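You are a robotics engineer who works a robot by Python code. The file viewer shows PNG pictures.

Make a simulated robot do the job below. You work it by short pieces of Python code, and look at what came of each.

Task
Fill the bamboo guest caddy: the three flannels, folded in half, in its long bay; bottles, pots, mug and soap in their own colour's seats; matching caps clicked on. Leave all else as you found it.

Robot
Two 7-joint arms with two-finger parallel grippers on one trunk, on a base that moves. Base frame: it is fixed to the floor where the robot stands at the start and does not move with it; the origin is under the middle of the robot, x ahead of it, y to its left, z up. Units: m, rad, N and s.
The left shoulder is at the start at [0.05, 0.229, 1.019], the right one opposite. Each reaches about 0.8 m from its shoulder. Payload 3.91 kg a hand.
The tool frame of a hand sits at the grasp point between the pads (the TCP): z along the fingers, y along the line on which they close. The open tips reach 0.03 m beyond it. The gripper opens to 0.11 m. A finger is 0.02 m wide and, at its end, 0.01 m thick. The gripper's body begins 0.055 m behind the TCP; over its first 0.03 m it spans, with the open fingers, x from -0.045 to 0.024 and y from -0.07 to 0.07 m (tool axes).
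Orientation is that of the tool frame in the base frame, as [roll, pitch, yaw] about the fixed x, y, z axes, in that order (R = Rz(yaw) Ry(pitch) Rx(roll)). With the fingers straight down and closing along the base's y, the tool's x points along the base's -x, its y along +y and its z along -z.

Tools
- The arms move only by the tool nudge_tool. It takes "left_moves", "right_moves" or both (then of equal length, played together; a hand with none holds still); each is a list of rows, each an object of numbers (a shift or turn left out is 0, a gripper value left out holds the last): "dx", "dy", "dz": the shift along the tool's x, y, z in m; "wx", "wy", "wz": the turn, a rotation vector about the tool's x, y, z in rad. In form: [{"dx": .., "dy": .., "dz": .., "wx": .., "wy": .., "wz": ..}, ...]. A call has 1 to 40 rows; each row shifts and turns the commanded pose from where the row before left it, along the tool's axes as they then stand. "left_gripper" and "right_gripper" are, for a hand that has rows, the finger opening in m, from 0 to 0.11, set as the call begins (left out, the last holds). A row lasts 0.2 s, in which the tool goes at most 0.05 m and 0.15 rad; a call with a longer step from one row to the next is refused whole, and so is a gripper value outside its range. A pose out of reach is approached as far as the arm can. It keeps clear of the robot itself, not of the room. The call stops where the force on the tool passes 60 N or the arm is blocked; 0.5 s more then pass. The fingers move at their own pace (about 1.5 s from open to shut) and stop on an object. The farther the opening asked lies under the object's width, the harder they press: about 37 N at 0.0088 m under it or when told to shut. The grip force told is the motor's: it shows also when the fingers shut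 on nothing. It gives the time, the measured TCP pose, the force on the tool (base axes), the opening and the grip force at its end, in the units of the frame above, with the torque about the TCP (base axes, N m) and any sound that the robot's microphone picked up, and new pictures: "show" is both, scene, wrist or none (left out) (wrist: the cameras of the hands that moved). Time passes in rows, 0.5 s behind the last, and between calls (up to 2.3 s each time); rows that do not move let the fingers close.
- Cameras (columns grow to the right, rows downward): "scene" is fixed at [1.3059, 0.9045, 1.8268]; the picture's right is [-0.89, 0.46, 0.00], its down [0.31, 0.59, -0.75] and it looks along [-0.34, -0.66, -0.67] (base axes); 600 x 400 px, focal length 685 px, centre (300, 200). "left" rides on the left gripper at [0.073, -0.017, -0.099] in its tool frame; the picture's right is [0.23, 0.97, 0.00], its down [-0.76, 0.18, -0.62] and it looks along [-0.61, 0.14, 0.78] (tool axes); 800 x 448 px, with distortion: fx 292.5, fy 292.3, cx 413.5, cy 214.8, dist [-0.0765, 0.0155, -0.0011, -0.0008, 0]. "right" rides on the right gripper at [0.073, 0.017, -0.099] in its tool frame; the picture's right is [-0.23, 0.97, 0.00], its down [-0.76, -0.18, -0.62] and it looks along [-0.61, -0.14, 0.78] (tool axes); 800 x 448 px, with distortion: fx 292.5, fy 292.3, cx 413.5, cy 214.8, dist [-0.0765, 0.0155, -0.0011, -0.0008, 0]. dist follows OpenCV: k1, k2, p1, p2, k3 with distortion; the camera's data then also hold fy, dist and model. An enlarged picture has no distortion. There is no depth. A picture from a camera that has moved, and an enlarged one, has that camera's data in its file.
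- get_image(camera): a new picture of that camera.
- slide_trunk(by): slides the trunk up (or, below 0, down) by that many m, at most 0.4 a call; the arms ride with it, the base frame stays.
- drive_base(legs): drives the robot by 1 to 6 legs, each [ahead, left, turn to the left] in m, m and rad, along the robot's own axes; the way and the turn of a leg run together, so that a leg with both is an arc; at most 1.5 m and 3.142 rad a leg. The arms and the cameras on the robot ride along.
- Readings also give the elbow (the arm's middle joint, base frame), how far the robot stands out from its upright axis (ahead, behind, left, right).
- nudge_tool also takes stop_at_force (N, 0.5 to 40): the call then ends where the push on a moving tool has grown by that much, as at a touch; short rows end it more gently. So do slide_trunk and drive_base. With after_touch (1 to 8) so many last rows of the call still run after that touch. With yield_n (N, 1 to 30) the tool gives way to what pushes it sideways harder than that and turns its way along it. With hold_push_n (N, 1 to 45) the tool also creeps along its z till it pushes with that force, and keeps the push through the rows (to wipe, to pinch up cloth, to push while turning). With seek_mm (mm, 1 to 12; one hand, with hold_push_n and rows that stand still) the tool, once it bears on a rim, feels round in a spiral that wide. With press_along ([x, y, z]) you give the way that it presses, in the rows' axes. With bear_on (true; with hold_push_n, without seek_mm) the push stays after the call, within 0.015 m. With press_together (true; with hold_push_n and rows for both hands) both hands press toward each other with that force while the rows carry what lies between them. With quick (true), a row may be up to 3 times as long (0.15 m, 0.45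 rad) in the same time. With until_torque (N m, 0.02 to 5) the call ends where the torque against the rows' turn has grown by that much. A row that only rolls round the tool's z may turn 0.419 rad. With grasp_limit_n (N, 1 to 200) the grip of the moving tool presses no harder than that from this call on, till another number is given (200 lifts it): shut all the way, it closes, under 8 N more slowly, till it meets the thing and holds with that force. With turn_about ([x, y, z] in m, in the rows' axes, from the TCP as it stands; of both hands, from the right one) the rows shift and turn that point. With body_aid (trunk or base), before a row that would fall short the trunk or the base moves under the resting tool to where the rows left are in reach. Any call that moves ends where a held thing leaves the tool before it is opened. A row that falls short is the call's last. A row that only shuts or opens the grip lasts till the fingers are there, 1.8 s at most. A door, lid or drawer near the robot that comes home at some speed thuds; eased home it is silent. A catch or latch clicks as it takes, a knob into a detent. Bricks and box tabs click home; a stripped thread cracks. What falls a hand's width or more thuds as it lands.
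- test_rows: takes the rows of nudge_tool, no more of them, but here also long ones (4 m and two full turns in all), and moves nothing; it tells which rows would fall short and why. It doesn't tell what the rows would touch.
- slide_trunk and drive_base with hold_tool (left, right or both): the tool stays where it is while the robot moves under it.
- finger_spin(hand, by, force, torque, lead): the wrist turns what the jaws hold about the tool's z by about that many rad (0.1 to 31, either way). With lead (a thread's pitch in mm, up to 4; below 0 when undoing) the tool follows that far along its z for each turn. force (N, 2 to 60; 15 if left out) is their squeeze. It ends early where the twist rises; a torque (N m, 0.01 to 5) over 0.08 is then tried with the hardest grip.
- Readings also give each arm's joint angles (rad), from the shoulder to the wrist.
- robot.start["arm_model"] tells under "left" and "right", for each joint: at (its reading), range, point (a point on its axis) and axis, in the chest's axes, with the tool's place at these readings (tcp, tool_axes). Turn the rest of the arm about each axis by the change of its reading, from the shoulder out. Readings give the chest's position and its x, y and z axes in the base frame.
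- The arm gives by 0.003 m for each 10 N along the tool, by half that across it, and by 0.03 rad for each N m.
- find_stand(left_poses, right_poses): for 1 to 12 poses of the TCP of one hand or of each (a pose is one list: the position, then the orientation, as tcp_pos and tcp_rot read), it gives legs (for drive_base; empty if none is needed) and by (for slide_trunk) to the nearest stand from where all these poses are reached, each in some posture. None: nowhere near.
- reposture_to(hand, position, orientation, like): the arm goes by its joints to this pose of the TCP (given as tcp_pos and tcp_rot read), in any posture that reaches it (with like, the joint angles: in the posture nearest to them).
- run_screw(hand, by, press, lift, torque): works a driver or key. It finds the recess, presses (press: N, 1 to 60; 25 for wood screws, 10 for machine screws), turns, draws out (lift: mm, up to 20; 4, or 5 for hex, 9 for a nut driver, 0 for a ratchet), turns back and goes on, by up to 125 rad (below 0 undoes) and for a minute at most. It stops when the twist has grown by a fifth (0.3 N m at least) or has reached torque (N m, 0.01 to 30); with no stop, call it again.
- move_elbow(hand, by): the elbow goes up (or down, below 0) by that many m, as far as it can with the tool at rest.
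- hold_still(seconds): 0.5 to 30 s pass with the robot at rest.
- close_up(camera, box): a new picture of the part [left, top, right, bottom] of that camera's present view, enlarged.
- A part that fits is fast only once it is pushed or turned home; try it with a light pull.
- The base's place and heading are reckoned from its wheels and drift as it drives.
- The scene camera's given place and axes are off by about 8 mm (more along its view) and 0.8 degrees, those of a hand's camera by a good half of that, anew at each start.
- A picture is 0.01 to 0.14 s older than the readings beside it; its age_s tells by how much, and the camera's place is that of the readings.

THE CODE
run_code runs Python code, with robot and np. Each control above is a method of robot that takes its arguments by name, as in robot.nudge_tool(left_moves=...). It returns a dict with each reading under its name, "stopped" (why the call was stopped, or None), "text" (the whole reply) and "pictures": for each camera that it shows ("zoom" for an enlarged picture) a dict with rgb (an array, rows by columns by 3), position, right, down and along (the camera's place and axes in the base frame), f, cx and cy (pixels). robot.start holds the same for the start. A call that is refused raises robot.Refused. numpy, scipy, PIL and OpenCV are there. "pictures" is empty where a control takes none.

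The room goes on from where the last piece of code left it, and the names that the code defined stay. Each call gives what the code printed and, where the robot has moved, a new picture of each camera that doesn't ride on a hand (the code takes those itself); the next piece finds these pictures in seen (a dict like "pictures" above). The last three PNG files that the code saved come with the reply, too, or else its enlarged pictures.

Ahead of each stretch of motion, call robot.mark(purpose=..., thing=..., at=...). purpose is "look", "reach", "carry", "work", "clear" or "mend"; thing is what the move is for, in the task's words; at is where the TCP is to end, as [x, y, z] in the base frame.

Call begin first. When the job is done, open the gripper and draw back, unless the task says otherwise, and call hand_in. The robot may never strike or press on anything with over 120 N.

Request:
begin()

```text
The code runs in /workdir/runs/start0.
clock: 0.0
left_tcp_pos: [0.3899, 0.1473, 1.0695]
left_tcp_rot: [-3.138, 0.007, -3.136]
left_contact_force: [0.0, 0.0, 0.0]
left_moment: [0.0, 0.0, 0.0]
left_width: 0.1099
left_gripper_force: 0.1
left_joint angles: [2.37, 0.644, -1.808, 1.744, -0.913, 1.717, -2.063]
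left_elbow: [0.2342, 0.3999, 1.202]
right_tcp_pos: [0.3922, -0.1428, 1.0268]
right_tcp_rot: [-3.142, 0.002, -3.135]
right_contact_force: [0.0, 0.0, 0.0]
right_moment: [0.0, 0.0, 0.0]
right_width: 0.1099
right_gripper_force: 0.0
right_joint angles: [2.224, 0.672, -1.733, 1.827, -1.018, 1.686, -2.002]
right_elbow: [0.2541, -0.407, 1.171]
trunk travel left (down, up): [-0.239, 0.264]
robot x, y, heading: [0.0035, -0.0009, 0.003]
stands out: [0.44, 0.3, 0.47, 0.47]
chest position: [0.0, 0.0001, 1.0193]
chest axes: [[1.0, 0.0, 0.0], [0.0, 1.0, 0.0], [0.0, 0.0, 1.0]]
at 0 s; pictures: scene
```

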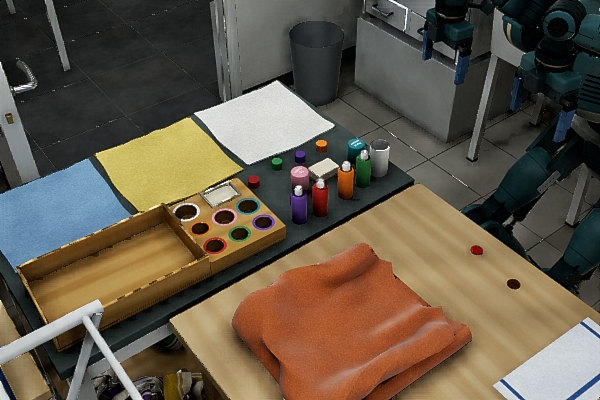

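```python
import json
from PIL import Image
print({k:(v if k not in('pictures',) else '...') for k,v in robot.start.items()})
def save(p,name,scale=1):
    im=Image.fromarray(p['rgb'])
    if scale!=1: im=im.resize((int(im.width*scale),int(im.height*scale)),Image.LANCZOS)
    im.save(name)
s=robot.get_image(camera='scene')['pictures']['scene']
print({k:v for k,v in s.items() if k!='rgb'})
l=robot.get_image(camera='left')['pictures']['left']
r=robot.get_image(camera='right')['pictures']['right']
print({k:v for k,v in l.items() if k!='rgb'})
save(s,'s.png',2);save(l,'l.png');save(r,'r.png')
```

```text
{'stopped': None, 'text': 'clock: 0.0\nleft_tcp_pos: [0.3899, 0.1473, 1.0695]\nleft_tcp_rot: [-3.138, 0.007, -3.136]\nleft_contact_force: [0.0, 0.0, 0.0]\nleft_moment: [0.0, 0.0, 0.0]\nleft_width: 0.1099\nleft_gripper_force: 0.1\nleft_joint angles: [2.37, 0.644, -1.808, 1.744, -0.913, 1.717, -2.063]\nleft_elbow: [0.2342, 0.3999, 1.202]\nright_tcp_pos: [0.3922, -0.1428, 1.0268]\nright_tcp_rot: [-3.142, 0.002, -3.135]\nright_contact_force: [0.0, 0.0, 0.0]\nright_moment: [0.0, 0.0, 0.0]\nright_width: 0.1099\nright_gripper_force: 0.0\nright_joint angles: [2.224, 0.672, -1.733, 1.827, -1.018, 1.686, -2.002]\nright_elbow: [0.2541, -0.407, 1.171]\ntrunk travel left (down, up): [-0.239, 0.264]\nrobot x, y, heading: [0.0035, -0.0009, 0.003]\nstands out: [0.44, 0.3, 0.47, 0.47]\nchest position: [0.0, 0.0001, 1.0193]\nchest axes: [[1.0, 0.0, 0.0], [0.0, 1.0, 0.0], [0.0, 0.0, 1.0]]', 'clock': 0.0, 'left_tcp_pos': [0.3899, 0.1473, 1.0695], 'left_tcp_rot': [-3.138, 0.007, -3.136], 'left_contact_force': [0.0, 0.0, 0.0], 'left_moment': [0.0, 0.0, 0.0], 'left_width': 0.1099, 'left_gripper_force': 0.1, 'left_joint angles': [2.37, 0.644, -1.808, 1.744, -0.913, 1.717, -2.063], 'left_elbow': [0.2342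, 0.3999, 1.202], 'right_tcp_pos': [0.3922, -0.1428, 1.0268], 'right_tcp_rot': [-3.142, 0.002, -3.135], 'right_contact_force': [0.0, 0.0, 0.0], 'right_moment': [0.0, 0.0, 0.0], 'right_width': 0.1099, 'right_gripper_force': 0.0, 'right_joint angles': [2.224, 0.672, -1.733, 1.827, -1.018, 1.686, -2.002], 'right_elbow': [0.2541, -0.407, 1.171], 'trunk travel left (down, up)': [-0.239, 0.264], 'robot x, y, heading': [0.0035, -0.0009, 0.003], 'stands out': [0.44, 0.3, 0.47, 0.47], 'chest position': [0.0, 0.0001, 1.0193], 'chest axes': [[1.0, 0.0, 0.0], [0.0, 1.0, 0.0], [0.0, 0.0, 1.0]], 'pictures': '...', 'arm_model': {'left': {'at': [2.37016, 0.64403, -1.80868, 1.74411, -0.91193, 1.71688, -2.06333], 'range': [[-1.15192, 2.96706], [-0.40143, 2.56563], [-2.56563, 2.56563], [0.03491, 2.51327], [-2.86234, 2.86234], [-2.00713, 2.00713], [-3.00197, 3.00197]], 'point': [[0.05, 0.1646, 0.0], [0.05, 0.229, 0.0], [0.1019, 0.2848, 0.0533], [0.2344, 0.3996, 0.1828], [0.2925, 0.3253, 0.2095], [0.3886, 0.148, 0.2404], [0.389, 0.1478, 0.1854]], 'axis': [[0.0, -1.0, 0.0], [-0.7169, 0.0, 0.6972], [-0.5576, -0.6004, -0.5733], [0.5981, 0.1884, -0.779], [-0.4709, 0.8691, -0.1514], [0.8789, 0.477, 0.0043], [-0.0066, 0.0032, 1.0]], 'slides': [False, False, False, False, False, False, False], 'tcp': [0.3899, 0.1474, 0.0504], 'tool_axes': [[-1.0, -0.0047, -0.0066], [-0.0047, 1.0, -0.0032], [0.0066, -0.0032, -1.0]]}, 'right': {'at': [2.22372, 0.67195, -1.73311, 1.82788, -1.01805, 1.68581, -2.00137], 'range': [[-1.15192, 2.96706], [-0.40143, 2.56563], [-2.56563, 2.56563], [0.03491, 2.51327], [-2.86234, 2.86234], [-2.00713, 2.00713], [-3.00197, 3.00197]], 'point': [[0.05, -0.1646, 0.0], [0.05, -0.229, 0.0], [0.1078, -0.2869, 0.0442], [0.2544, -0.4065, 0.1523], [0.3087, -0.3277, 0.1739], [0.3921, -0.1431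, 0.1975], [0.3921, -0.143, 0.1425]], 'axis': [[0.0, -1.0, 0.0], [0.6076, 0.0, -0.7943], [0.6216, -0.6225, 0.4755], [-0.5196, 0.1265, 0.845], [0.4088, 0.9052, 0.1159], [-0.9113, 0.4116, -0.0007], [0.0011, 0.0008, -1.0]], 'slides': [False, False, False, False, False, False, False], 'tcp': [0.3923, -0.1429, 0.0075], 'tool_axes': [[-1.0, -0.0063, -0.0011], [-0.0063, 1.0, 0.0008], [0.0011, 0.0008, -1.0]]}}}
{'position': array([1.3059, 0.9045, 1.8268]), 'right': array([-0.8887,  0.4585,  0.    ]), 'down': array([ 0.3056,  0.5922, -0.7456]), 'along': array([-0.3419, -0.6626, -0.6664]), 'f': 684.7, 'cx': 300.0, 'cy': 200.0, 'age_s': 0.052}
{'position': array([0.3163, 0.1306, 1.167 ]), 'right': array([-0.2299,  0.9732, -0.0029]), 'down': array([0.7564, 0.1807, 0.6286]), 'along': array([ 0.6123,  0.1423, -0.7777]), 'f': 292.5, 'cx': 413.5, 'cy': 214.8, 'fy': 292.3, 'dist': array([-0.0765,  0.0155, -0.0011, -0.0008,  0.    ]), 'model': 'radial', 'age_s': 0.053}
at 0 s; pictures: s.png, l.png, r.png
```

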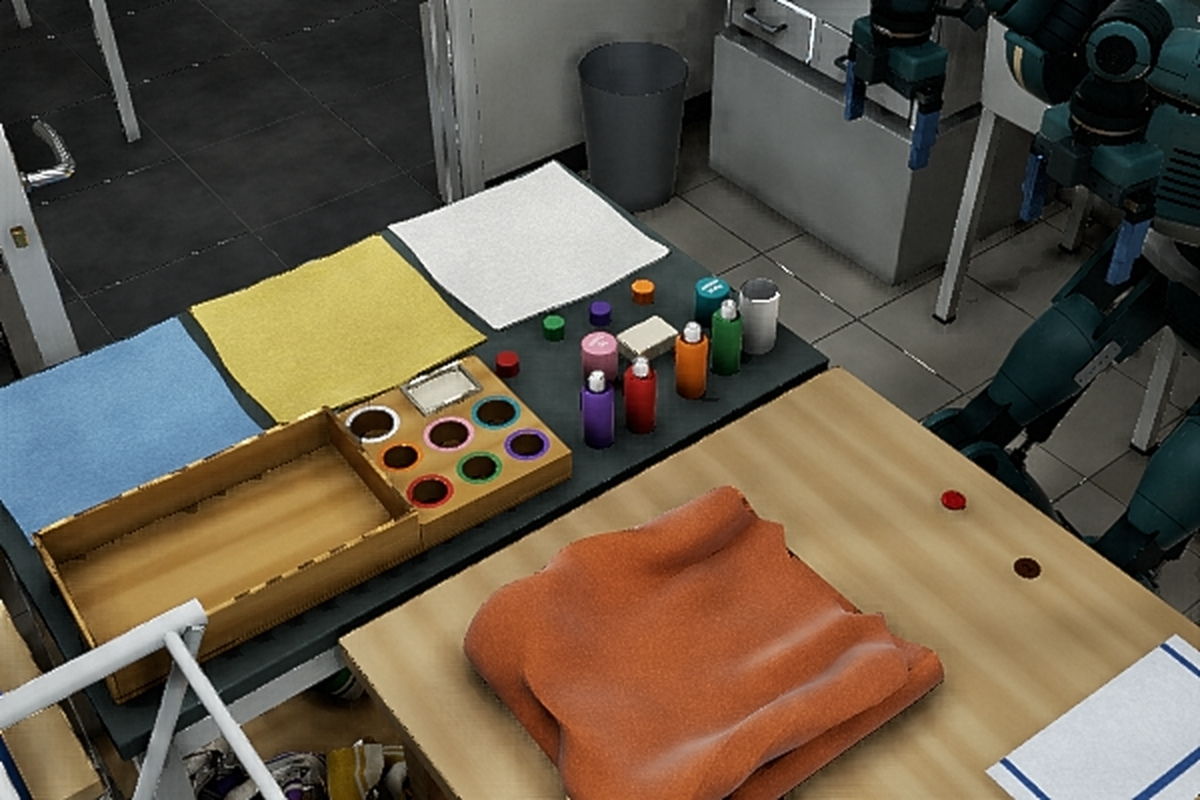

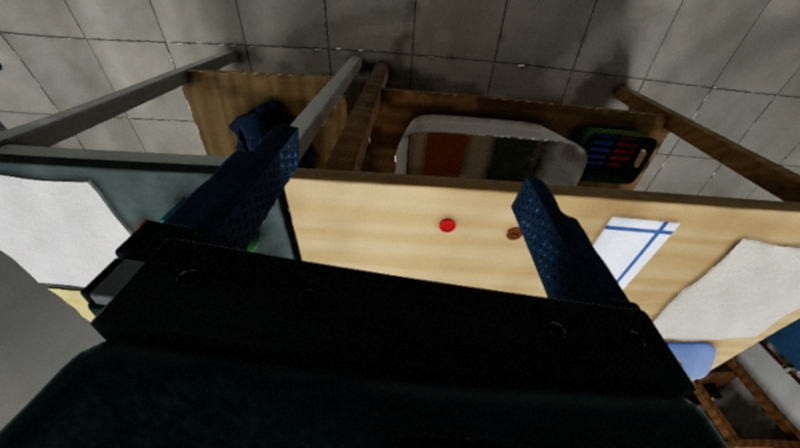

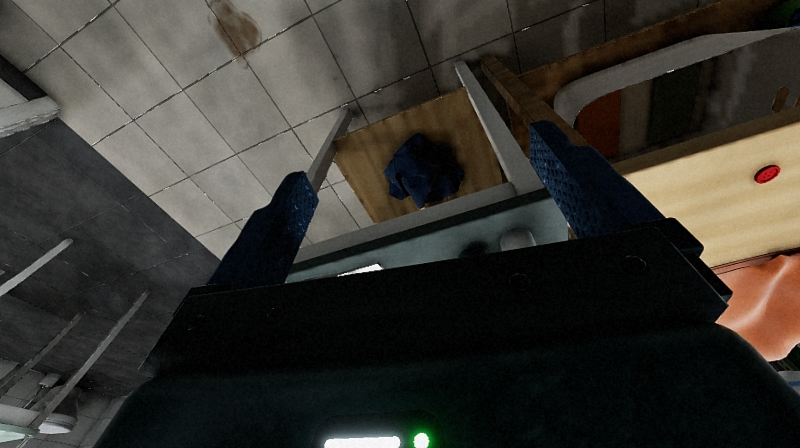

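```python
z1=robot.close_up(camera='scene',box=[230,120,410,240])['pictures']['zoom']
z2=robot.close_up(camera='scene',box=[150,165,300,265])['pictures']['zoom']
z3=robot.close_up(camera='scene',box=[0,150,330,370])['pictures']['zoom']
for z in (z1,z2,z3): print(z['rgb'].shape,{k:v for k,v in z.items() if k!='rgb'})
save(z1,'z1.png',1.5);save(z2,'z2.png',1.5);save(z3,'z3.png',1.5)
```

```text
(400, 600, 3) {'position': array([1.3059, 0.9045, 1.8268]), 'right': array([-0.8887,  0.4585,  0.    ]), 'down': array([ 0.3056,  0.5922, -0.7456]), 'along': array([-0.3419, -0.6626, -0.6664]), 'f': 2282.3, 'cx': 233.3, 'cy': 266.7, 'age_s': 0.052}
(400, 600, 3) {'position': array([1.3059, 0.9045, 1.8268]), 'right': array([-0.8887,  0.4585,  0.    ]), 'down': array([ 0.3056,  0.5922, -0.7456]), 'along': array([-0.3419, -0.6626, -0.6664]), 'f': 2738.8, 'cx': 600.0, 'cy': 140.0, 'age_s': 0.052}
(400, 600, 3) {'position': array([1.3059, 0.9045, 1.8268]), 'right': array([-0.8887,  0.4585,  0.    ]), 'down': array([ 0.3056,  0.5922, -0.7456]), 'along': array([-0.3419, -0.6626, -0.6664]), 'f': 1244.9, 'cx': 545.5, 'cy': 90.9, 'age_s': 0.052}
at 0 s; pictures: z1.png, z2.png, z3.png
```

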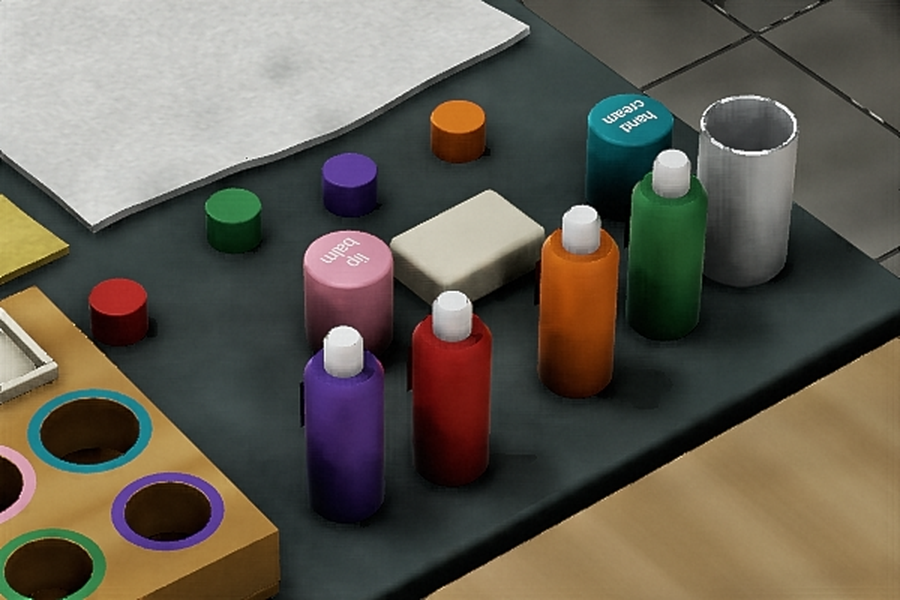

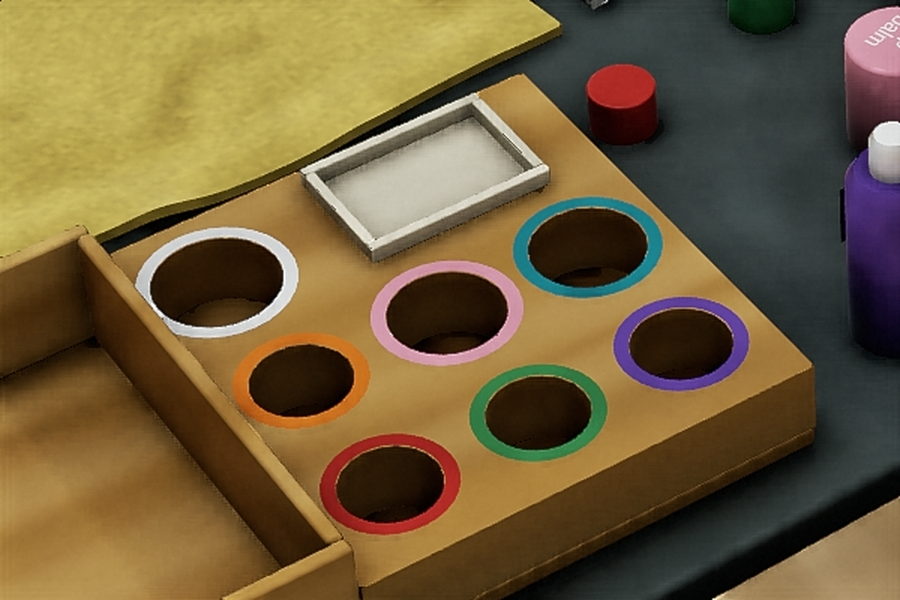

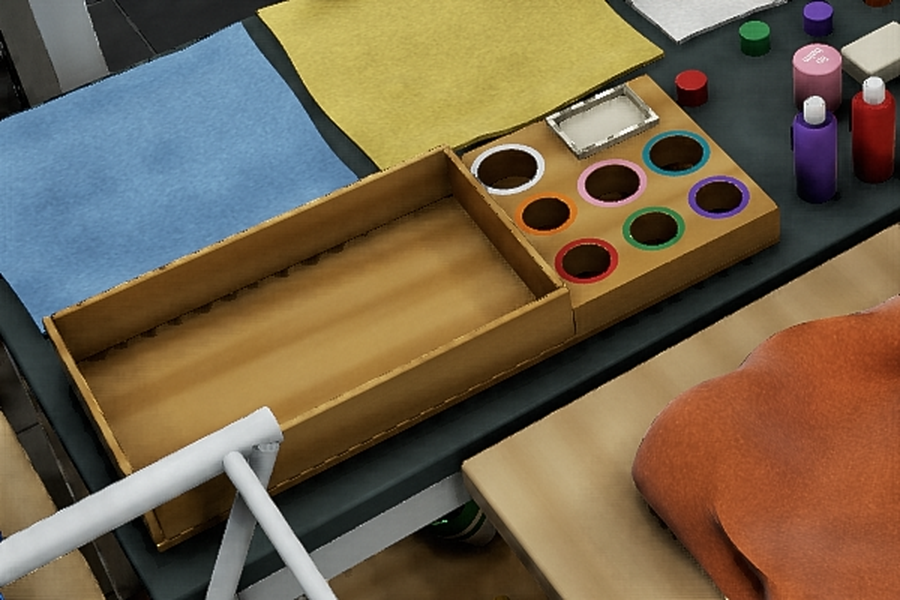

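```python
import cv2
from scipy.spatial.transform import Rotation as Rot
np.set_printoptions(precision=4,suppress=True)
def ray(p,u,v):
    f=p['f'];fy=p.get('fy',f)
    if 'dist' in p and p['dist'] is not None:
        K=np.array([[f,0,p['cx']],[0,fy,p['cy']],[0,0,1.]])
        xy=cv2.undistortPointsIter(np.array([[[u,v]]],float),K,np.array(p['dist'],float),None,None,(3,100,1e-9))[0,0]
    else: xy=np.array([(u-p['cx'])/f,(v-p['cy'])/fy])
    d=np.array(p['right'])*xy[0]+np.array(p['down'])*xy[1]+np.array(p['along'])
    return np.array(p['position']),d/np.linalg.norm(d)
def onz(p,u,v,z):
    o,d=ray(p,u,v); return o+d*(z-o[2])/d[2]
def proj(p,X):
    X=np.atleast_2d(X)-p['position']
    x=X@p['right']/(X@p['along']);y=X@p['down']/(X@p['along'])
    if 'dist' in p and p['dist'] is not None:
        k1,k2,p1,p2,k3=p['dist'];r2=x*x+y*y;m=1+k1*r2+k2*r2*r2+k3*r2**3
        x,y=x*m+2*p1*x*y+p2*(r2+2*x*x),y*m+p1*(r2+2*y*y)+2*p2*x*y
    return np.stack([x*p['f']+p['cx'],y*p.get('fy',p['f'])+p['cy']],-1).squeeze()
def tri(obs):
    A=np.zeros((3,3));b=np.zeros(3);rs=[]
    for p,u,v in obs:
        o,d=ray(p,u,v);M=np.eye(3)-np.outer(d,d);A+=M;b+=M@o;rs.append((o,M))
    X=np.linalg.solve(A,b)
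    return X,[round(float(np.linalg.norm(M@(X-o))),4) for o,M in rs]
print('red button',tri([(s,476.5,250),(l,447,225),(r,767,174)]))
print('brown',tri([(s,513.5,284),(l,514,233)]))
print('white flannel corner',tri([(s,334,125.5),(l,90,181),(r,380,264)]))
print('table corner',tri([(s,415,181),(l,283,170)]))
print('cloth',tri([(s,586,317.5),(l,611,217)]))
for z in (0.7,0.75):
  print(z)
  for n,(u,v) in dict(tc=(415,181),wf1=(334,125.5),wf2=(277,80),wf3=(194,112),wf4=(248,164),y1=(243,169),y2=(191,117),y3=(95,154),y4=(140,213),b2=(88,158),b4=(17,270),cad1=(285,238),cad2=(58,352),tc2=(62,378),wood=(170,320)).items():
    print(n,onz(s,u,v,z))
```

```text
red button (array([0.5652, 0.235 , 0.8586]), [0.0052, 0.0017, 0.0045])
brown (array([0.5607, 0.3346, 0.8575]), [0.0023, 0.0023])
white flannel corner (array([ 0.6099, -0.2496,  0.8556]), [0.0105, 0.0036, 0.0109])
table corner (array([ 0.5451, -0.0005,  0.8425]), [0.0099, 0.0099])
cloth (array([0.4992, 0.4559, 0.8596]), [0.0024, 0.0024])
0.7
tc [ 0.434  -0.1461  0.7   ]
wf1 [ 0.4987 -0.4514  0.7   ]
wf2 [ 0.5369 -0.7398  0.7   ]
wf3 [ 0.8248 -0.6945  0.7   ]
wf4 [ 0.784  -0.4044  0.7   ]
y1 [ 0.8041 -0.3914  0.7   ]
y2 [ 0.8414 -0.6749  0.7   ]
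y3 [ 1.1297 -0.6307  0.7   ]
y4 [ 1.0933 -0.3513  0.7   ]
b2 [ 1.1507 -0.6221  0.7   ]
b4 [ 1.3919 -0.2966  0.7   ]
cad1 [ 0.8196 -0.114   0.7   ]
cad2 [ 1.3601 -0.0344  0.7   ]
tc2 [1.3668 0.0295 0.7   ]
wood [ 1.1368 -0.0085  0.7   ]
0.75
tc [ 0.4727 -0.0994  0.75  ]
wf1 [ 0.5345 -0.3912  0.75  ]
wf2 [ 0.571  -0.6669  0.75  ]
wf3 [ 0.8462 -0.6236  0.75  ]
wf4 [ 0.8072 -0.3463  0.75  ]
y1 [ 0.8263 -0.3339  0.75  ]
y2 [ 0.862  -0.6048  0.75  ]
y3 [ 1.1376 -0.5625  0.75  ]
y4 [ 1.1027 -0.2956  0.75  ]
b2 [ 1.1576 -0.5544  0.75  ]
b4 [ 1.3881 -0.2433  0.75  ]
cad1 [ 0.8412 -0.0688  0.75  ]
cad2 [1.3577 0.0073 0.75  ]
tc2 [1.3641 0.0683 0.75  ]
wood [1.1443 0.032  0.75  ]
at 0 s; pictures: none, as the robot has not moved
```

```python
for z in (0.85,):
  for n,(u,v) in dict(tc=(415,181),wf1=(334,125.5),wf2=(277,80),wf3=(194,112),wf4=(248,164),y1=(243,169),y2=(191,117),y3=(95,154),y4=(140,213),b2=(88,158),b4=(17,270),cad1=(285,238),cad2=(58,352),tc2=(62,378),wood=(170,320)).items():
    print(n,onz(s,u,v,z))
def ortho(p,z,x0,x1,y0,y1,res=0.001,grid=0.1):
    # picture: right = +x, up = +y
    xs=np.arange(x0,x1,res);ys=np.arange(y1,y0,-res)
    X,Y=np.meshgrid(xs,ys)
    P=np.stack([X.ravel(),Y.ravel(),np.full(X.size,z)],1)
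    uv=proj(p,P).reshape(X.shape+(2,)).astype(np.float32)
    im=cv2.remap(p['rgb'],uv[...,0],uv[...,1],cv2.INTER_CUBIC)
    im=np.ascontiguousarray(im)
    if grid:
        for x in np.arange(np.ceil(x0/grid)*grid,x1,grid):
            c=int(round((x-x0)/res));cv2.line(im,(c,0),(c,12),(255,255,0),1);cv2.putText(im,'%.2f'%x,(c+2,24),0,0.4,(255,255,0),1)
            for y in np.arange(np.ceil(y0/grid)*grid,y1,grid):
                cv2.drawMarker(im,(c,int(round((y1-y)/res))),(255,0,255),0,7,1)
        for y in np.arange(np.ceil(y0/grid)*grid,y1,grid):
            c=int(round((y1-y)/res));cv2.line(im,(0,c),(12,c),(255,255,0),1);cv2.putText(im,'%.2f'%y,(14,c+4),0,0.4,(255,255,0),1)
    return im
Image.fromarray(ortho(s,0.85,0.3,1.6,-0.8,0.3,0.0012)).save('o.png')
Image.fromarray(ortho(s,0.0,-0.6,1.8,-3,0.5,0.004,0.5)).save('o2.png')
for n,(u,v) in dict(bin=(318,103),cab1=(355,85),cab2=(448,143),leg=(472,160),doorframe=(228,100),door=(20,190)).items():
    print(n,onz(s,u,v,0))
```

```text
tc [ 0.5501 -0.0062  0.85  ]
wf1 [ 0.6061 -0.2709  0.85  ]
wf2 [ 0.6393 -0.521   0.85  ]
wf3 [ 0.8889 -0.4817  0.85  ]
wf4 [ 0.8535 -0.2302  0.85  ]
y1 [ 0.8709 -0.2189  0.85  ]
y2 [ 0.9032 -0.4646  0.85  ]
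y3 [ 1.1532 -0.4263  0.85  ]
y4 [ 1.1216 -0.1842  0.85  ]
b2 [ 1.1714 -0.4189  0.85  ]
b4 [ 1.3804 -0.1367  0.85  ]
cad1 [0.8843 0.0215 0.85  ]
cad2 [1.3529 0.0906 0.85  ]
tc2 [1.3587 0.146  0.85  ]
wood [1.1593 0.113  0.85  ]
bin [-0.025  -1.4881  0.    ]
cab1 [-0.2625 -1.5436  0.    ]
cab2 [-0.3852 -0.9479  0.    ]
leg [-0.404  -0.8026  0.    ]
doorframe [ 0.3456 -1.7081  0.    ]
door [ 1.3534 -1.4887  0.    ]
at 0 s; pictures: o.png, o2.png
```

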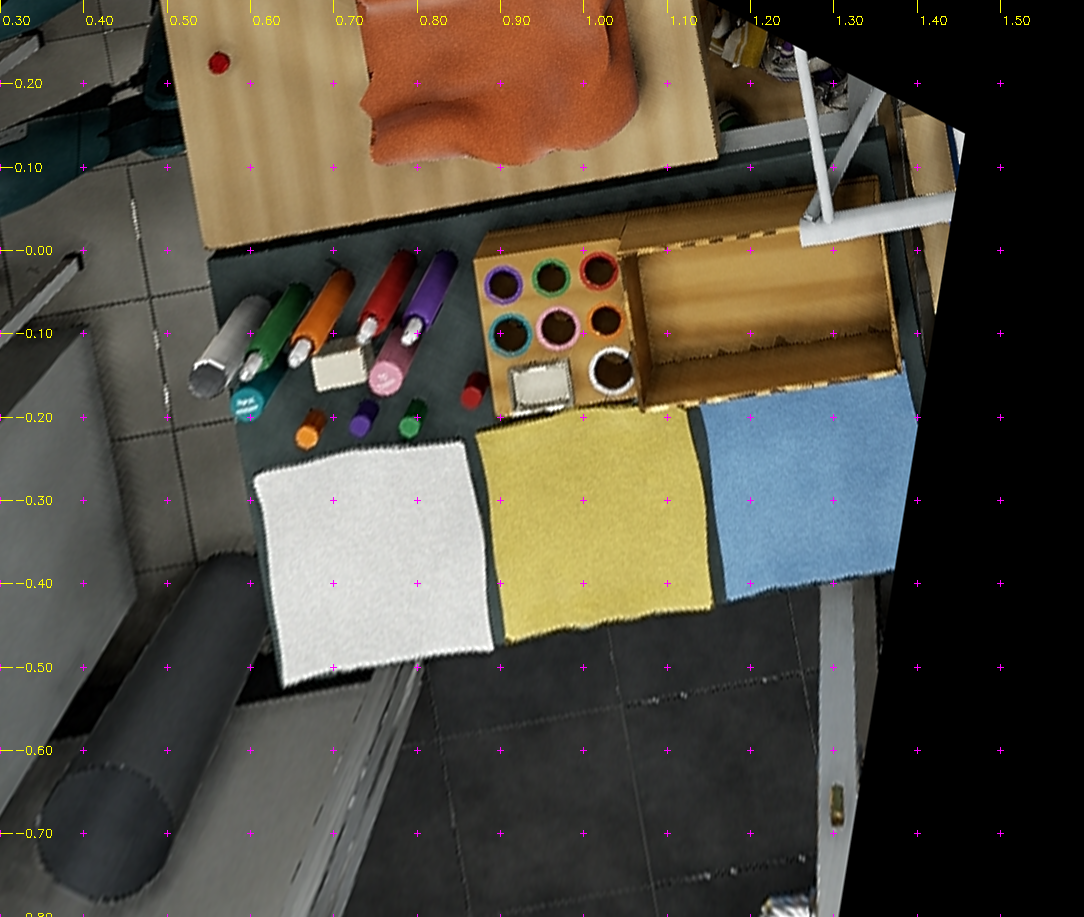

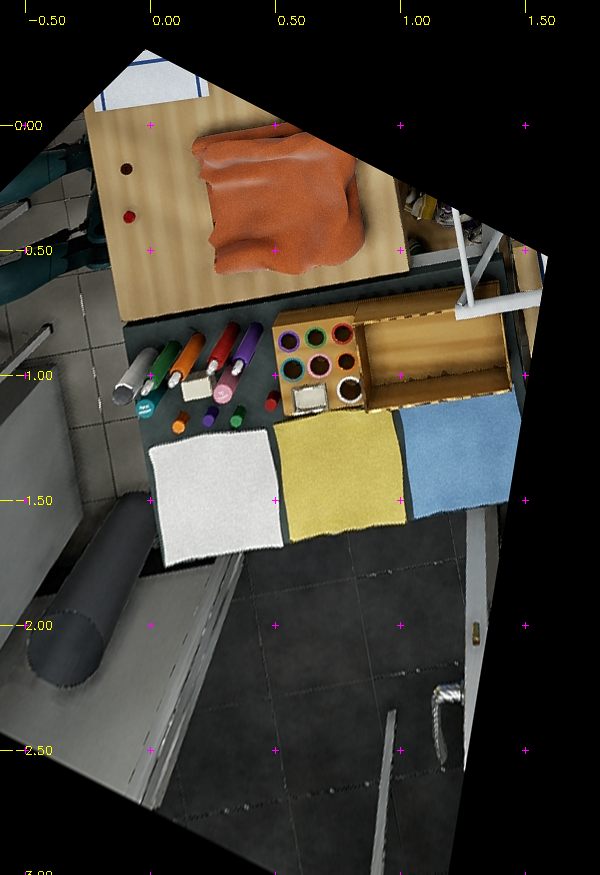

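```python
za=robot.close_up(camera='scene',box=[0,0,270,180])['pictures']['zoom']
zb=robot.close_up(camera='right',box=[0,100,400,448])['pictures']['zoom']
zc=robot.close_up(camera='scene',box=[0,40,120,200])['pictures']['zoom']
def gam(p,g=0.6):
    q=dict(p);q['rgb']=(255*(p['rgb']/255.)**g).astype(np.uint8);return q
save(gam(za),'z1.png',2);save(gam(zb),'z2.png',2);save(gam(zc),'z3.png',2)
for z in (za,zb,zc): print(z['rgb'].shape,{k:v for k,v in z.items() if k!='rgb'})
```

```text
(400, 600, 3) {'position': array([1.3059, 0.9045, 1.8268]), 'right': array([-0.8887,  0.4585,  0.    ]), 'down': array([ 0.3056,  0.5922, -0.7456]), 'along': array([-0.3419, -0.6626, -0.6664]), 'f': 1521.6, 'cx': 666.7, 'cy': 444.4, 'age_s': 0.052}
(448, 800, 3) {'position': array([ 0.3185, -0.1266,  1.1257]), 'right': array([0.2231, 0.9747, 0.0031]), 'down': array([ 0.7611, -0.1762,  0.6243]), 'along': array([ 0.609 , -0.137 , -0.7812]), 'f': 343.0, 'cx': 545.4, 'cy': 146.9, 'age_s': 0.041}
(400, 600, 3) {'position': array([1.3059, 0.9045, 1.8268]), 'right': array([-0.8887,  0.4585,  0.    ]), 'down': array([ 0.3056,  0.5922, -0.7456]), 'along': array([-0.3419, -0.6626, -0.6664]), 'f': 1711.7, 'cx': 750.0, 'cy': 400.0, 'age_s': 0.052}
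at 0 s; pictures: z1.png, z2.png, z3.png
```

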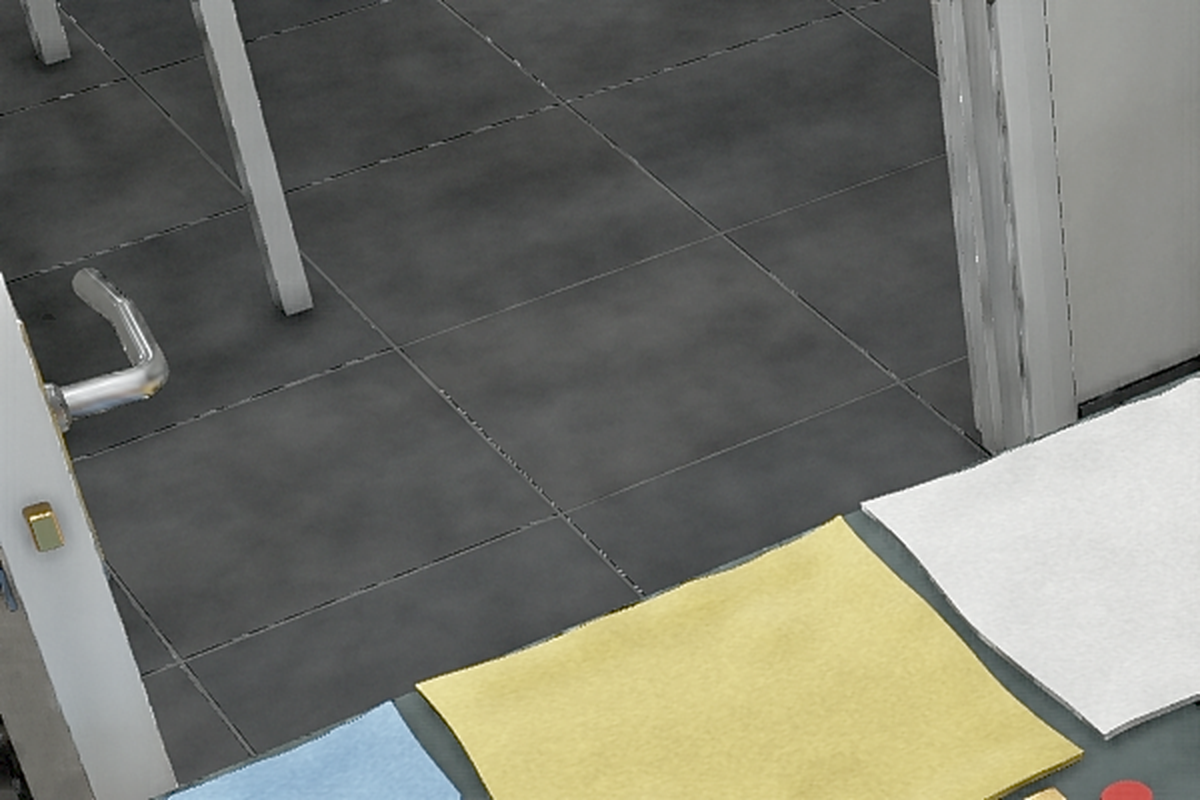

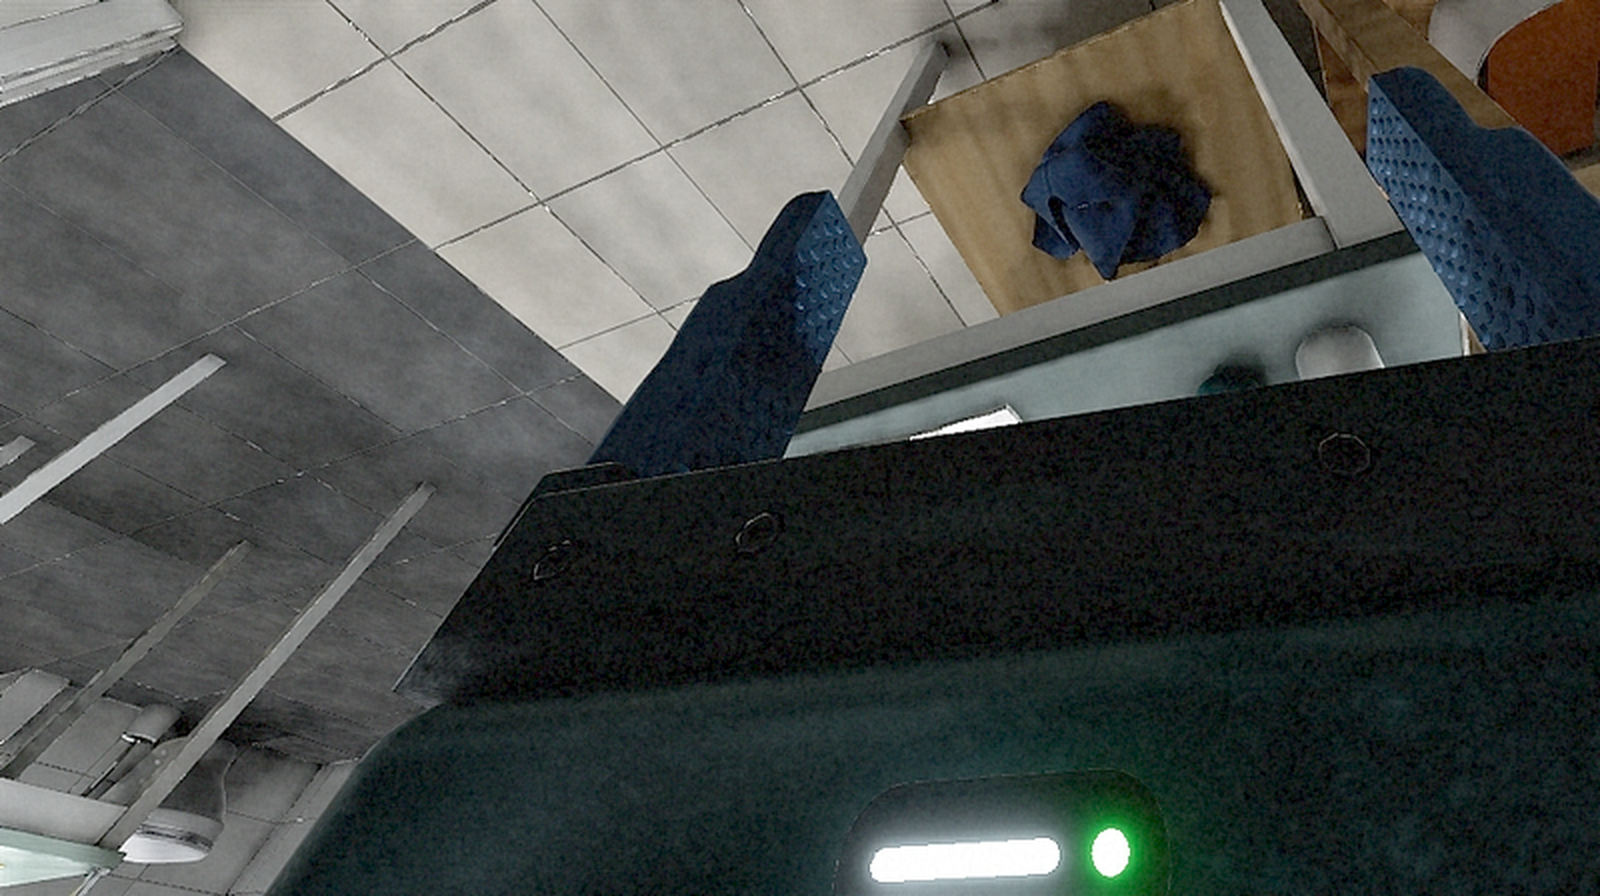

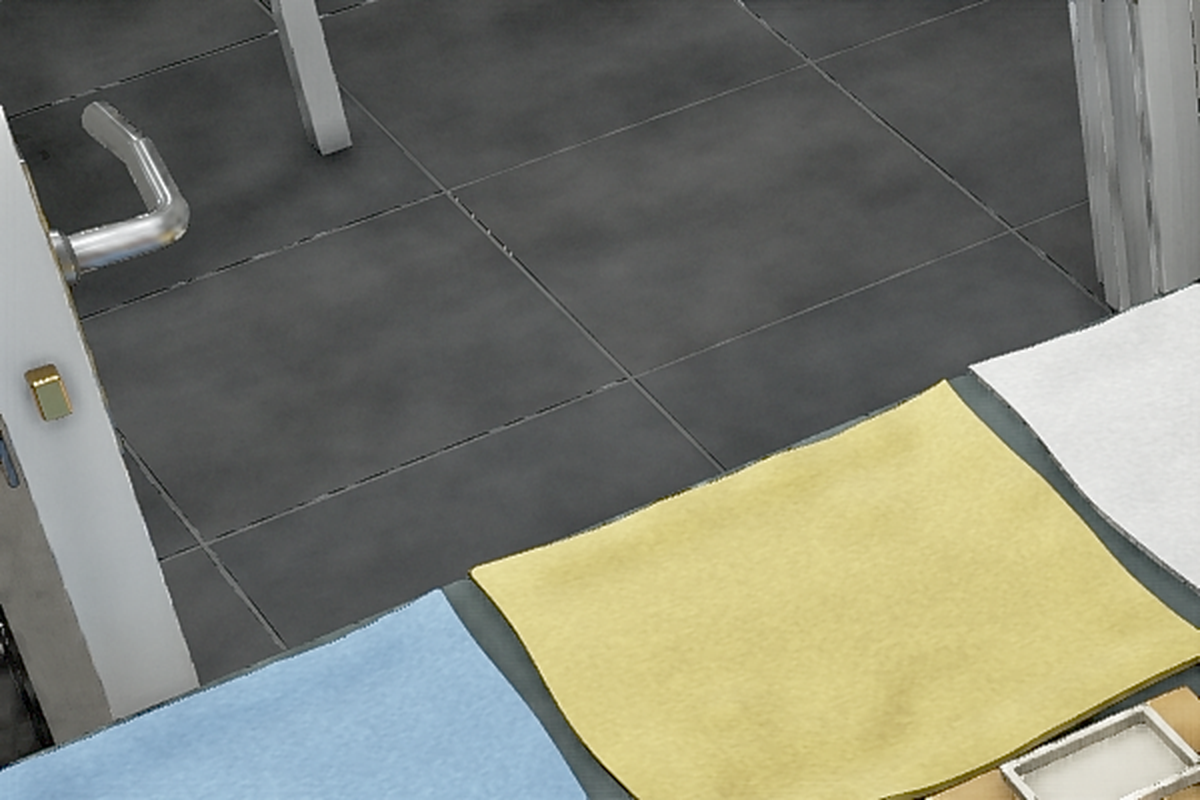

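```python
za=robot.close_up(camera='scene',box=[340,0,600,330])['pictures']['zoom']
save(gam(za),'z1.png',2)
Image.fromarray(ortho(gam(r),0.0,-0.8,2.0,-2.4,0.6,0.003,0.5)).save('o2.png')
Image.fromarray(ortho(gam(l),0.0,-0.8,2.0,-1.8,1.2,0.003,0.5)).save('o3.png')
hd=np.radians(98.5)
def P(x,y,z,yaw=hd): return [x,y,z,np.pi,0,yaw-np.pi]
for nm,L,R in [('blue',[P(1.18,-0.28,0.88)],[P(1.38,-0.26,0.88)]),('bay',[P(1.1,-0.05,0.9)],[P(1.3,-0.02,0.9)]),('bottle',[P(0.7,-0.05,0.93)],None),('seat',None,[P(1.03,0.0,0.95)])]:
    try:
        kw={}
        if L: kw['left_poses']=L
        if R: kw['right_poses']=R
        print(nm,robot.find_stand(**kw)['text'])
    except Exception as e: print(nm,e)
```

```text
blue legs: None
by: None
bay legs: None
by: None
bottle legs: [[0.225, -0.075, 0.0]]
by: 0.0
seat legs: [[0.225, -0.075, 0.0], [0.0, 0.0, 1.571]]
by: 0.1
at 0 s; pictures: scene, z1.png, o2.png, o3.png
```

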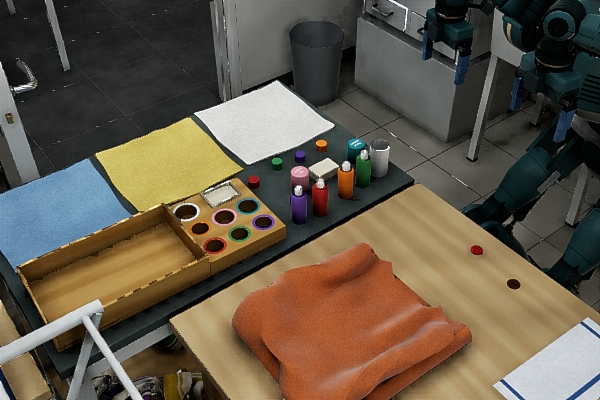

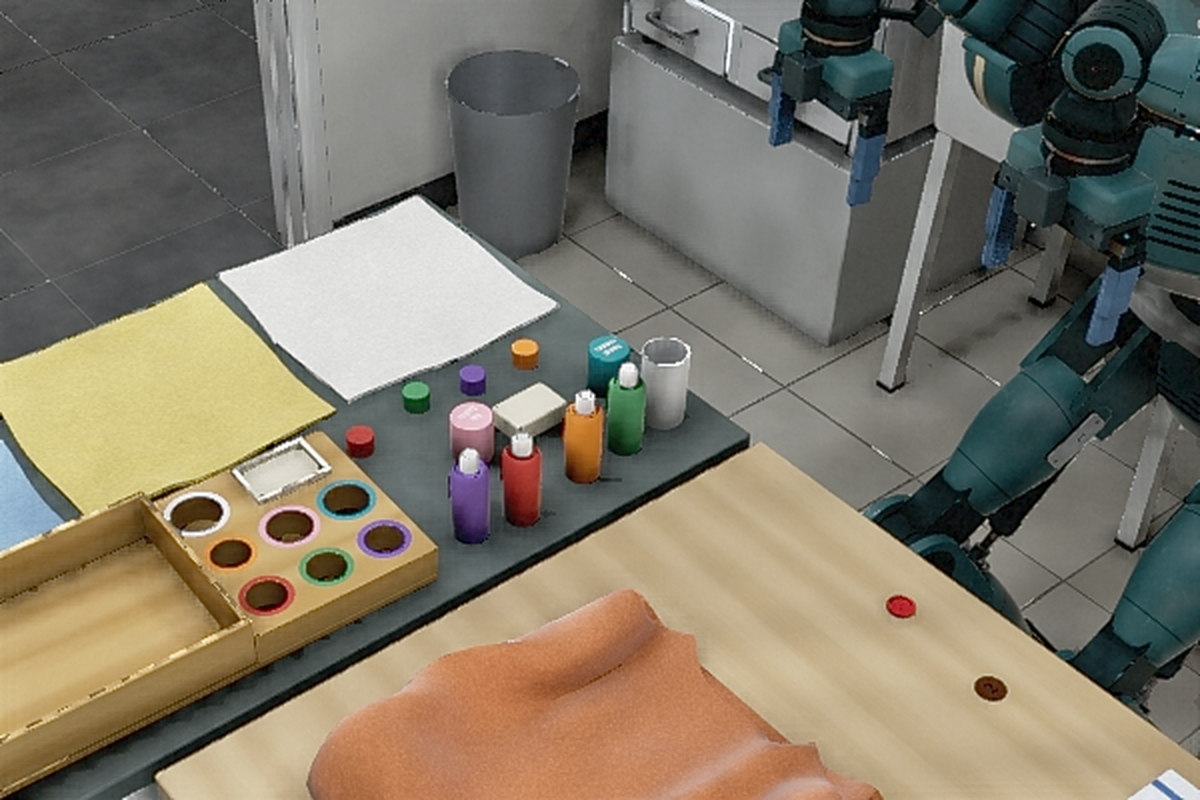

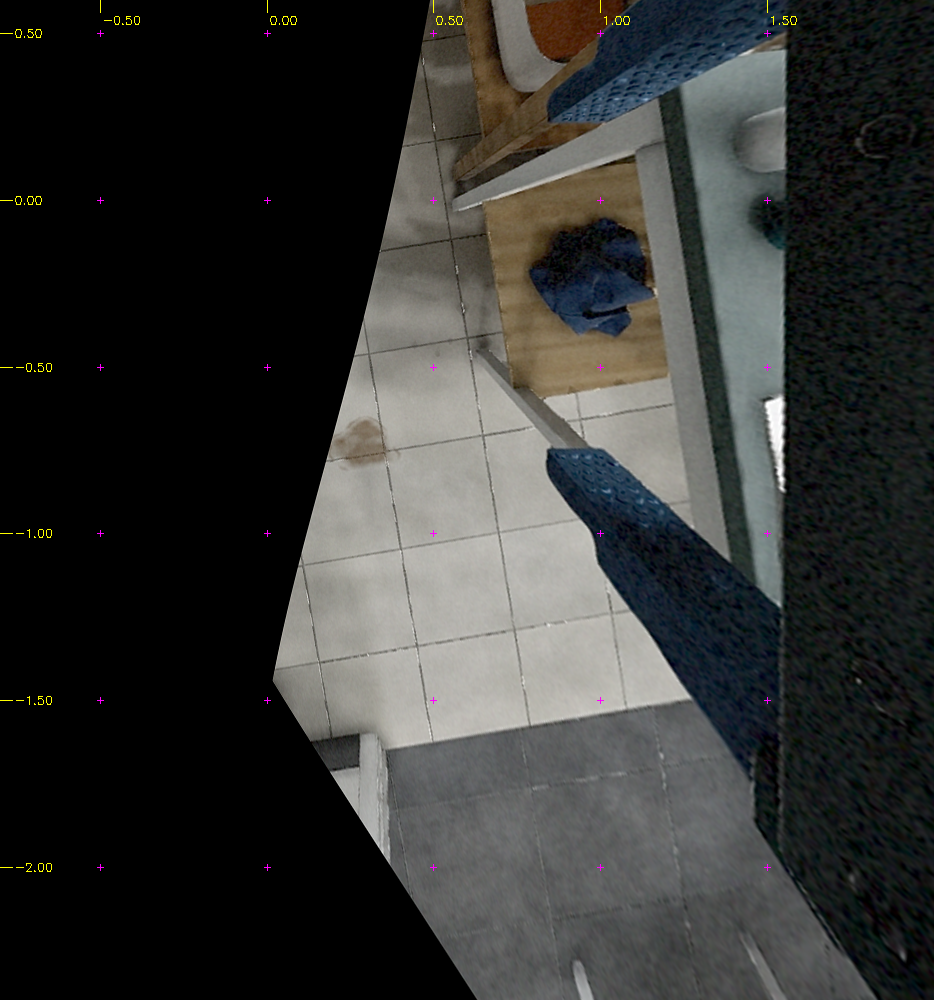

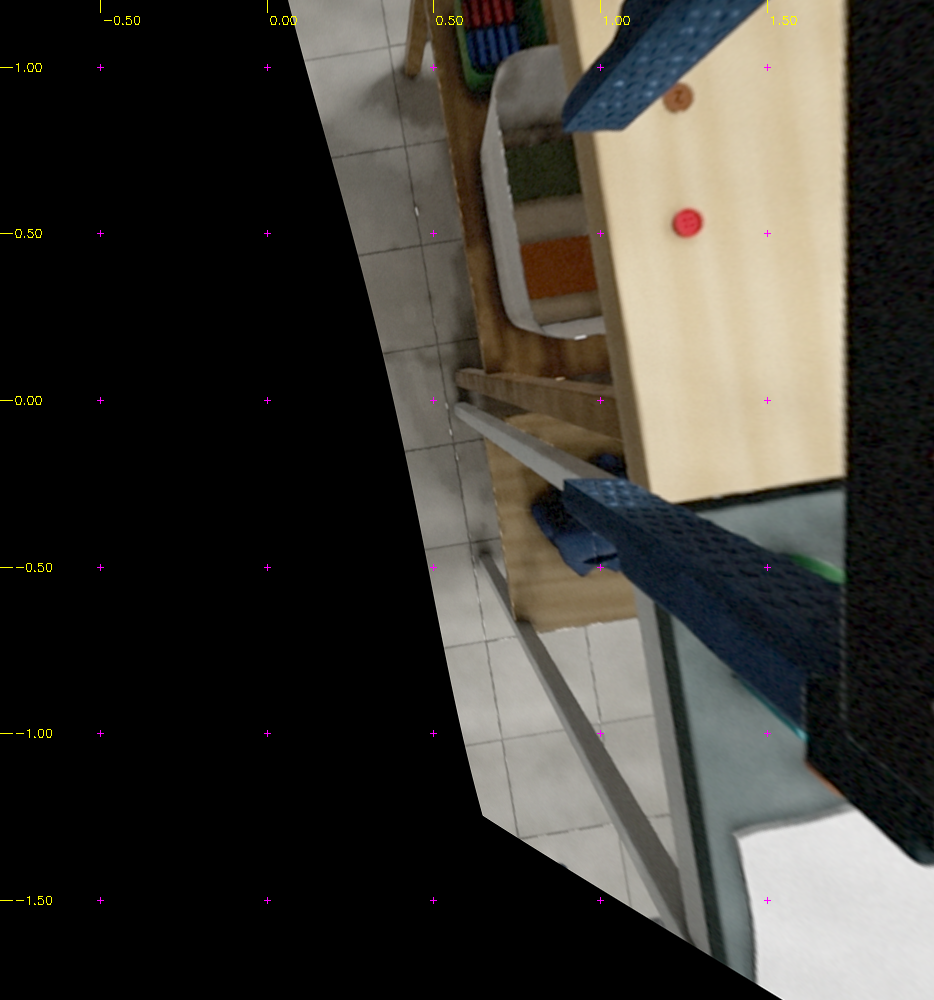

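```python
AM=robot.start['arm_model']
def fk(hand,q,full=False):
    m=AM[hand];R=np.eye(3);t=np.zeros(3);pts=[]
    for i in range(7):
        p=np.array(m['point'][i]);a=np.array(m['axis'][i]);a=a/np.linalg.norm(a)
        pts.append(R@p+t)
        Ri=Rot.from_rotvec(a*(q[i]-m['at'][i])).as_matrix()
        t=R@(p-Ri@p)+t;R=R@Ri
    P_=R@np.array(m['tcp'])+t;Rt=R@np.array(m['tool_axes']).T
    return (P_,Rt,np.array(pts)) if full else (P_,Rt)
for h in ('left','right'):
    pts=np.array(AM[h]['point']);print(h,np.linalg.norm(np.diff(pts,axis=0),axis=1),np.linalg.norm(pts[3]-pts[1]),np.linalg.norm(pts[5]-pts[3]),np.linalg.norm(np.array(AM[h]['tcp'])-pts[5]))
    print(fk(h,np.zeros(7),True))
    for e in (0.035,0.2,0.4,0.6):
        q=np.array(AM[h]['at']);q[3]=e;pp=fk(h,q,True)[2];print(e,np.linalg.norm(pp[5]-pp[1]))
a=np.radians(8.5);TU=np.array([np.cos(a),np.sin(a),0]);TV=np.array([-np.sin(a),np.cos(a),0]);TO=np.array([0.625,-0.53,0])
def T(X): X=np.array(X)-TO;return np.array([X@TU,X@TV,X[2]])
Z=0.852
def zp(z,u,v,h,sc=1.5): return T(onz(z,u/sc,v/sc,h))
print('bay top corners');
for h in (0.90,0.92): print(h,[zp(z3,u,v,h) for u,v in [(45,318),(449,146),(570,290)]])
print('bay base',zp(z3,160,550,Z),zp(z3,575,343,Z),zp(z3,780,241,Z))
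print('block top',[zp(z3,u,v,0.89) for u,v in [(780,210),(647,75),(575,312)]])
for n,(u,v) in dict(purple=(346,497),red=(451,459),orange=(576,372),green=(665,316),mug=(746,259)).items(): print(n,zp(z1,u,v,Z))
```

```text
left [0.0644 0.093  0.218  0.098  0.204  0.055 ] 0.3106824101876384 0.3006625350787823 0.19000539466025695
(array([ 0.0498,  0.229 , -0.8   ]), array([[-1.    , -0.    , -0.0002],
       [ 0.    ,  1.    , -0.    ],
       [ 0.0001,  0.    , -1.    ]]), array([[ 0.05  ,  0.1646,  0.    ],
       [ 0.05  ,  0.229 ,  0.    ],
       [ 0.05  ,  0.229 , -0.093 ],
       [ 0.0699,  0.229 , -0.31  ],
       [ 0.0499,  0.229 , -0.406 ],
       [ 0.0499,  0.229 , -0.61  ],
       [ 0.0499,  0.2289, -0.665 ]]))
0.035 0.6106422261140435
0.2 0.6109803625368895
0.4 0.6058216300101723
0.6 0.5946114187311576
right [0.0644 0.093  0.2179 0.0981 0.2039 0.055 ] 0.31061374728108865 0.3006391358422918 0.19000021052619914
(array([ 0.0501, -0.2291, -0.7999]), array([[-1.    , -0.0001,  0.0001],
       [-0.0001,  1.    , -0.    ],
       [-0.0001, -0.    , -1.    ]]), array([[ 0.05  , -0.1646,  0.    ],
       [ 0.05  , -0.229 ,  0.    ],
       [ 0.05  , -0.229 , -0.093 ],
       [ 0.07  , -0.229 , -0.31  ],
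       [ 0.05  , -0.229 , -0.406 ],
       [ 0.0501, -0.229 , -0.6099],
       [ 0.05  , -0.2291, -0.6649]]))
0.035 0.6105459974785247
0.2 0.6108914210880001
0.4 0.6057423142655246
0.6 0.5945425060950352
bay top corners
0.9 [array([0.8074, 0.3218, 0.9   ]), array([0.507 , 0.3258, 0.9   ]), array([0.5083, 0.5055, 0.9   ])]
0.92 [array([0.809 , 0.3433, 0.92  ]), array([0.5152, 0.3472, 0.92  ]), array([0.5164, 0.5231, 0.92  ])]
bay base [0.8107 0.5078 0.852 ] [0.5115 0.5096 0.852 ] [0.3381 0.5108 0.852 ]
block top [array([0.3414, 0.5164, 0.89  ]), array([0.3389, 0.3313, 0.89  ]), array([0.5118, 0.5166, 0.89  ])]
purple [0.2841 0.4813 0.852 ]
red [0.2349 0.4883 0.852 ]
orange [0.1579 0.4757 0.852 ]
green [0.1029 0.4694 0.852 ]
mug [0.0482 0.4603 0.852 ]
at 0 s; pictures: none, as the robot has not moved
```

```python
def fs(**kw):
    try: 
        r_=robot.find_stand(**kw);return r_['legs'],r_['by']
    except Exception as e: return str(e)
for x in (0.7,0.8,0.85,0.9,0.95,1.0,1.05,1.1):
    print(x,fs(left_poses=[P(x,0.65,0.95,0)],right_poses=[P(x,0.25,0.95,0)]),fs(right_poses=[P(x,0.0,0.95,0)]))
for x in (0.75,0.9,1.0,1.1,1.2):
    print('long',x,fs(left_poses=[P(x-0.1,-0.35,0.9)],right_poses=[P(x+0.1,-0.33,0.9)]))
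```

```text
0.7 ([[0.225, 0.225, 0.0]], 0.1) ([[0.225, 0.075, 0.0]], 0.0)
0.8 (None, None) ([[0.225, 0.15, 0.0], [0.0, 0.0, 0.262]], 0.0)
0.85 (None, None) ([[0.225, 0.15, 0.0], [0.0, 0.0, 0.524]], 0.0)
0.9 (None, None) ([[0.225, 0.0, 0.0], [0.0, 0.0, 1.047]], 0.0)
0.95 (None, None) ([[0.225, 0.075, 0.0], [0.0, 0.0, 1.047]], 0.1)
1.0 (None, None) ([[0.225, 0.075, 0.0], [0.0, 0.0, 1.047]], 0.1)
1.05 (None, None) (None, None)
1.1 (None, None) (None, None)
long 0.75 ([[0.3, -0.375, 0.0], [0.0, 0.0, 0.524]], 0.0)
long 0.9 ([[0.825, -0.825, 0.0], [0.0, 0.0, 1.571]], 0.0)
long 1.0 ([[0.9, -0.825, 0.0], [0.0, 0.0, 1.571]], 0.0)
long 1.1 ([[0.975, -0.825, 0.0], [0.0, 0.0, 1.571]], 0.0)
long 1.2 ([[0.975, -0.825, 0.0], [0.0, 0.0, 1.571]], 0.0)
at 0 s; pictures: scene
```

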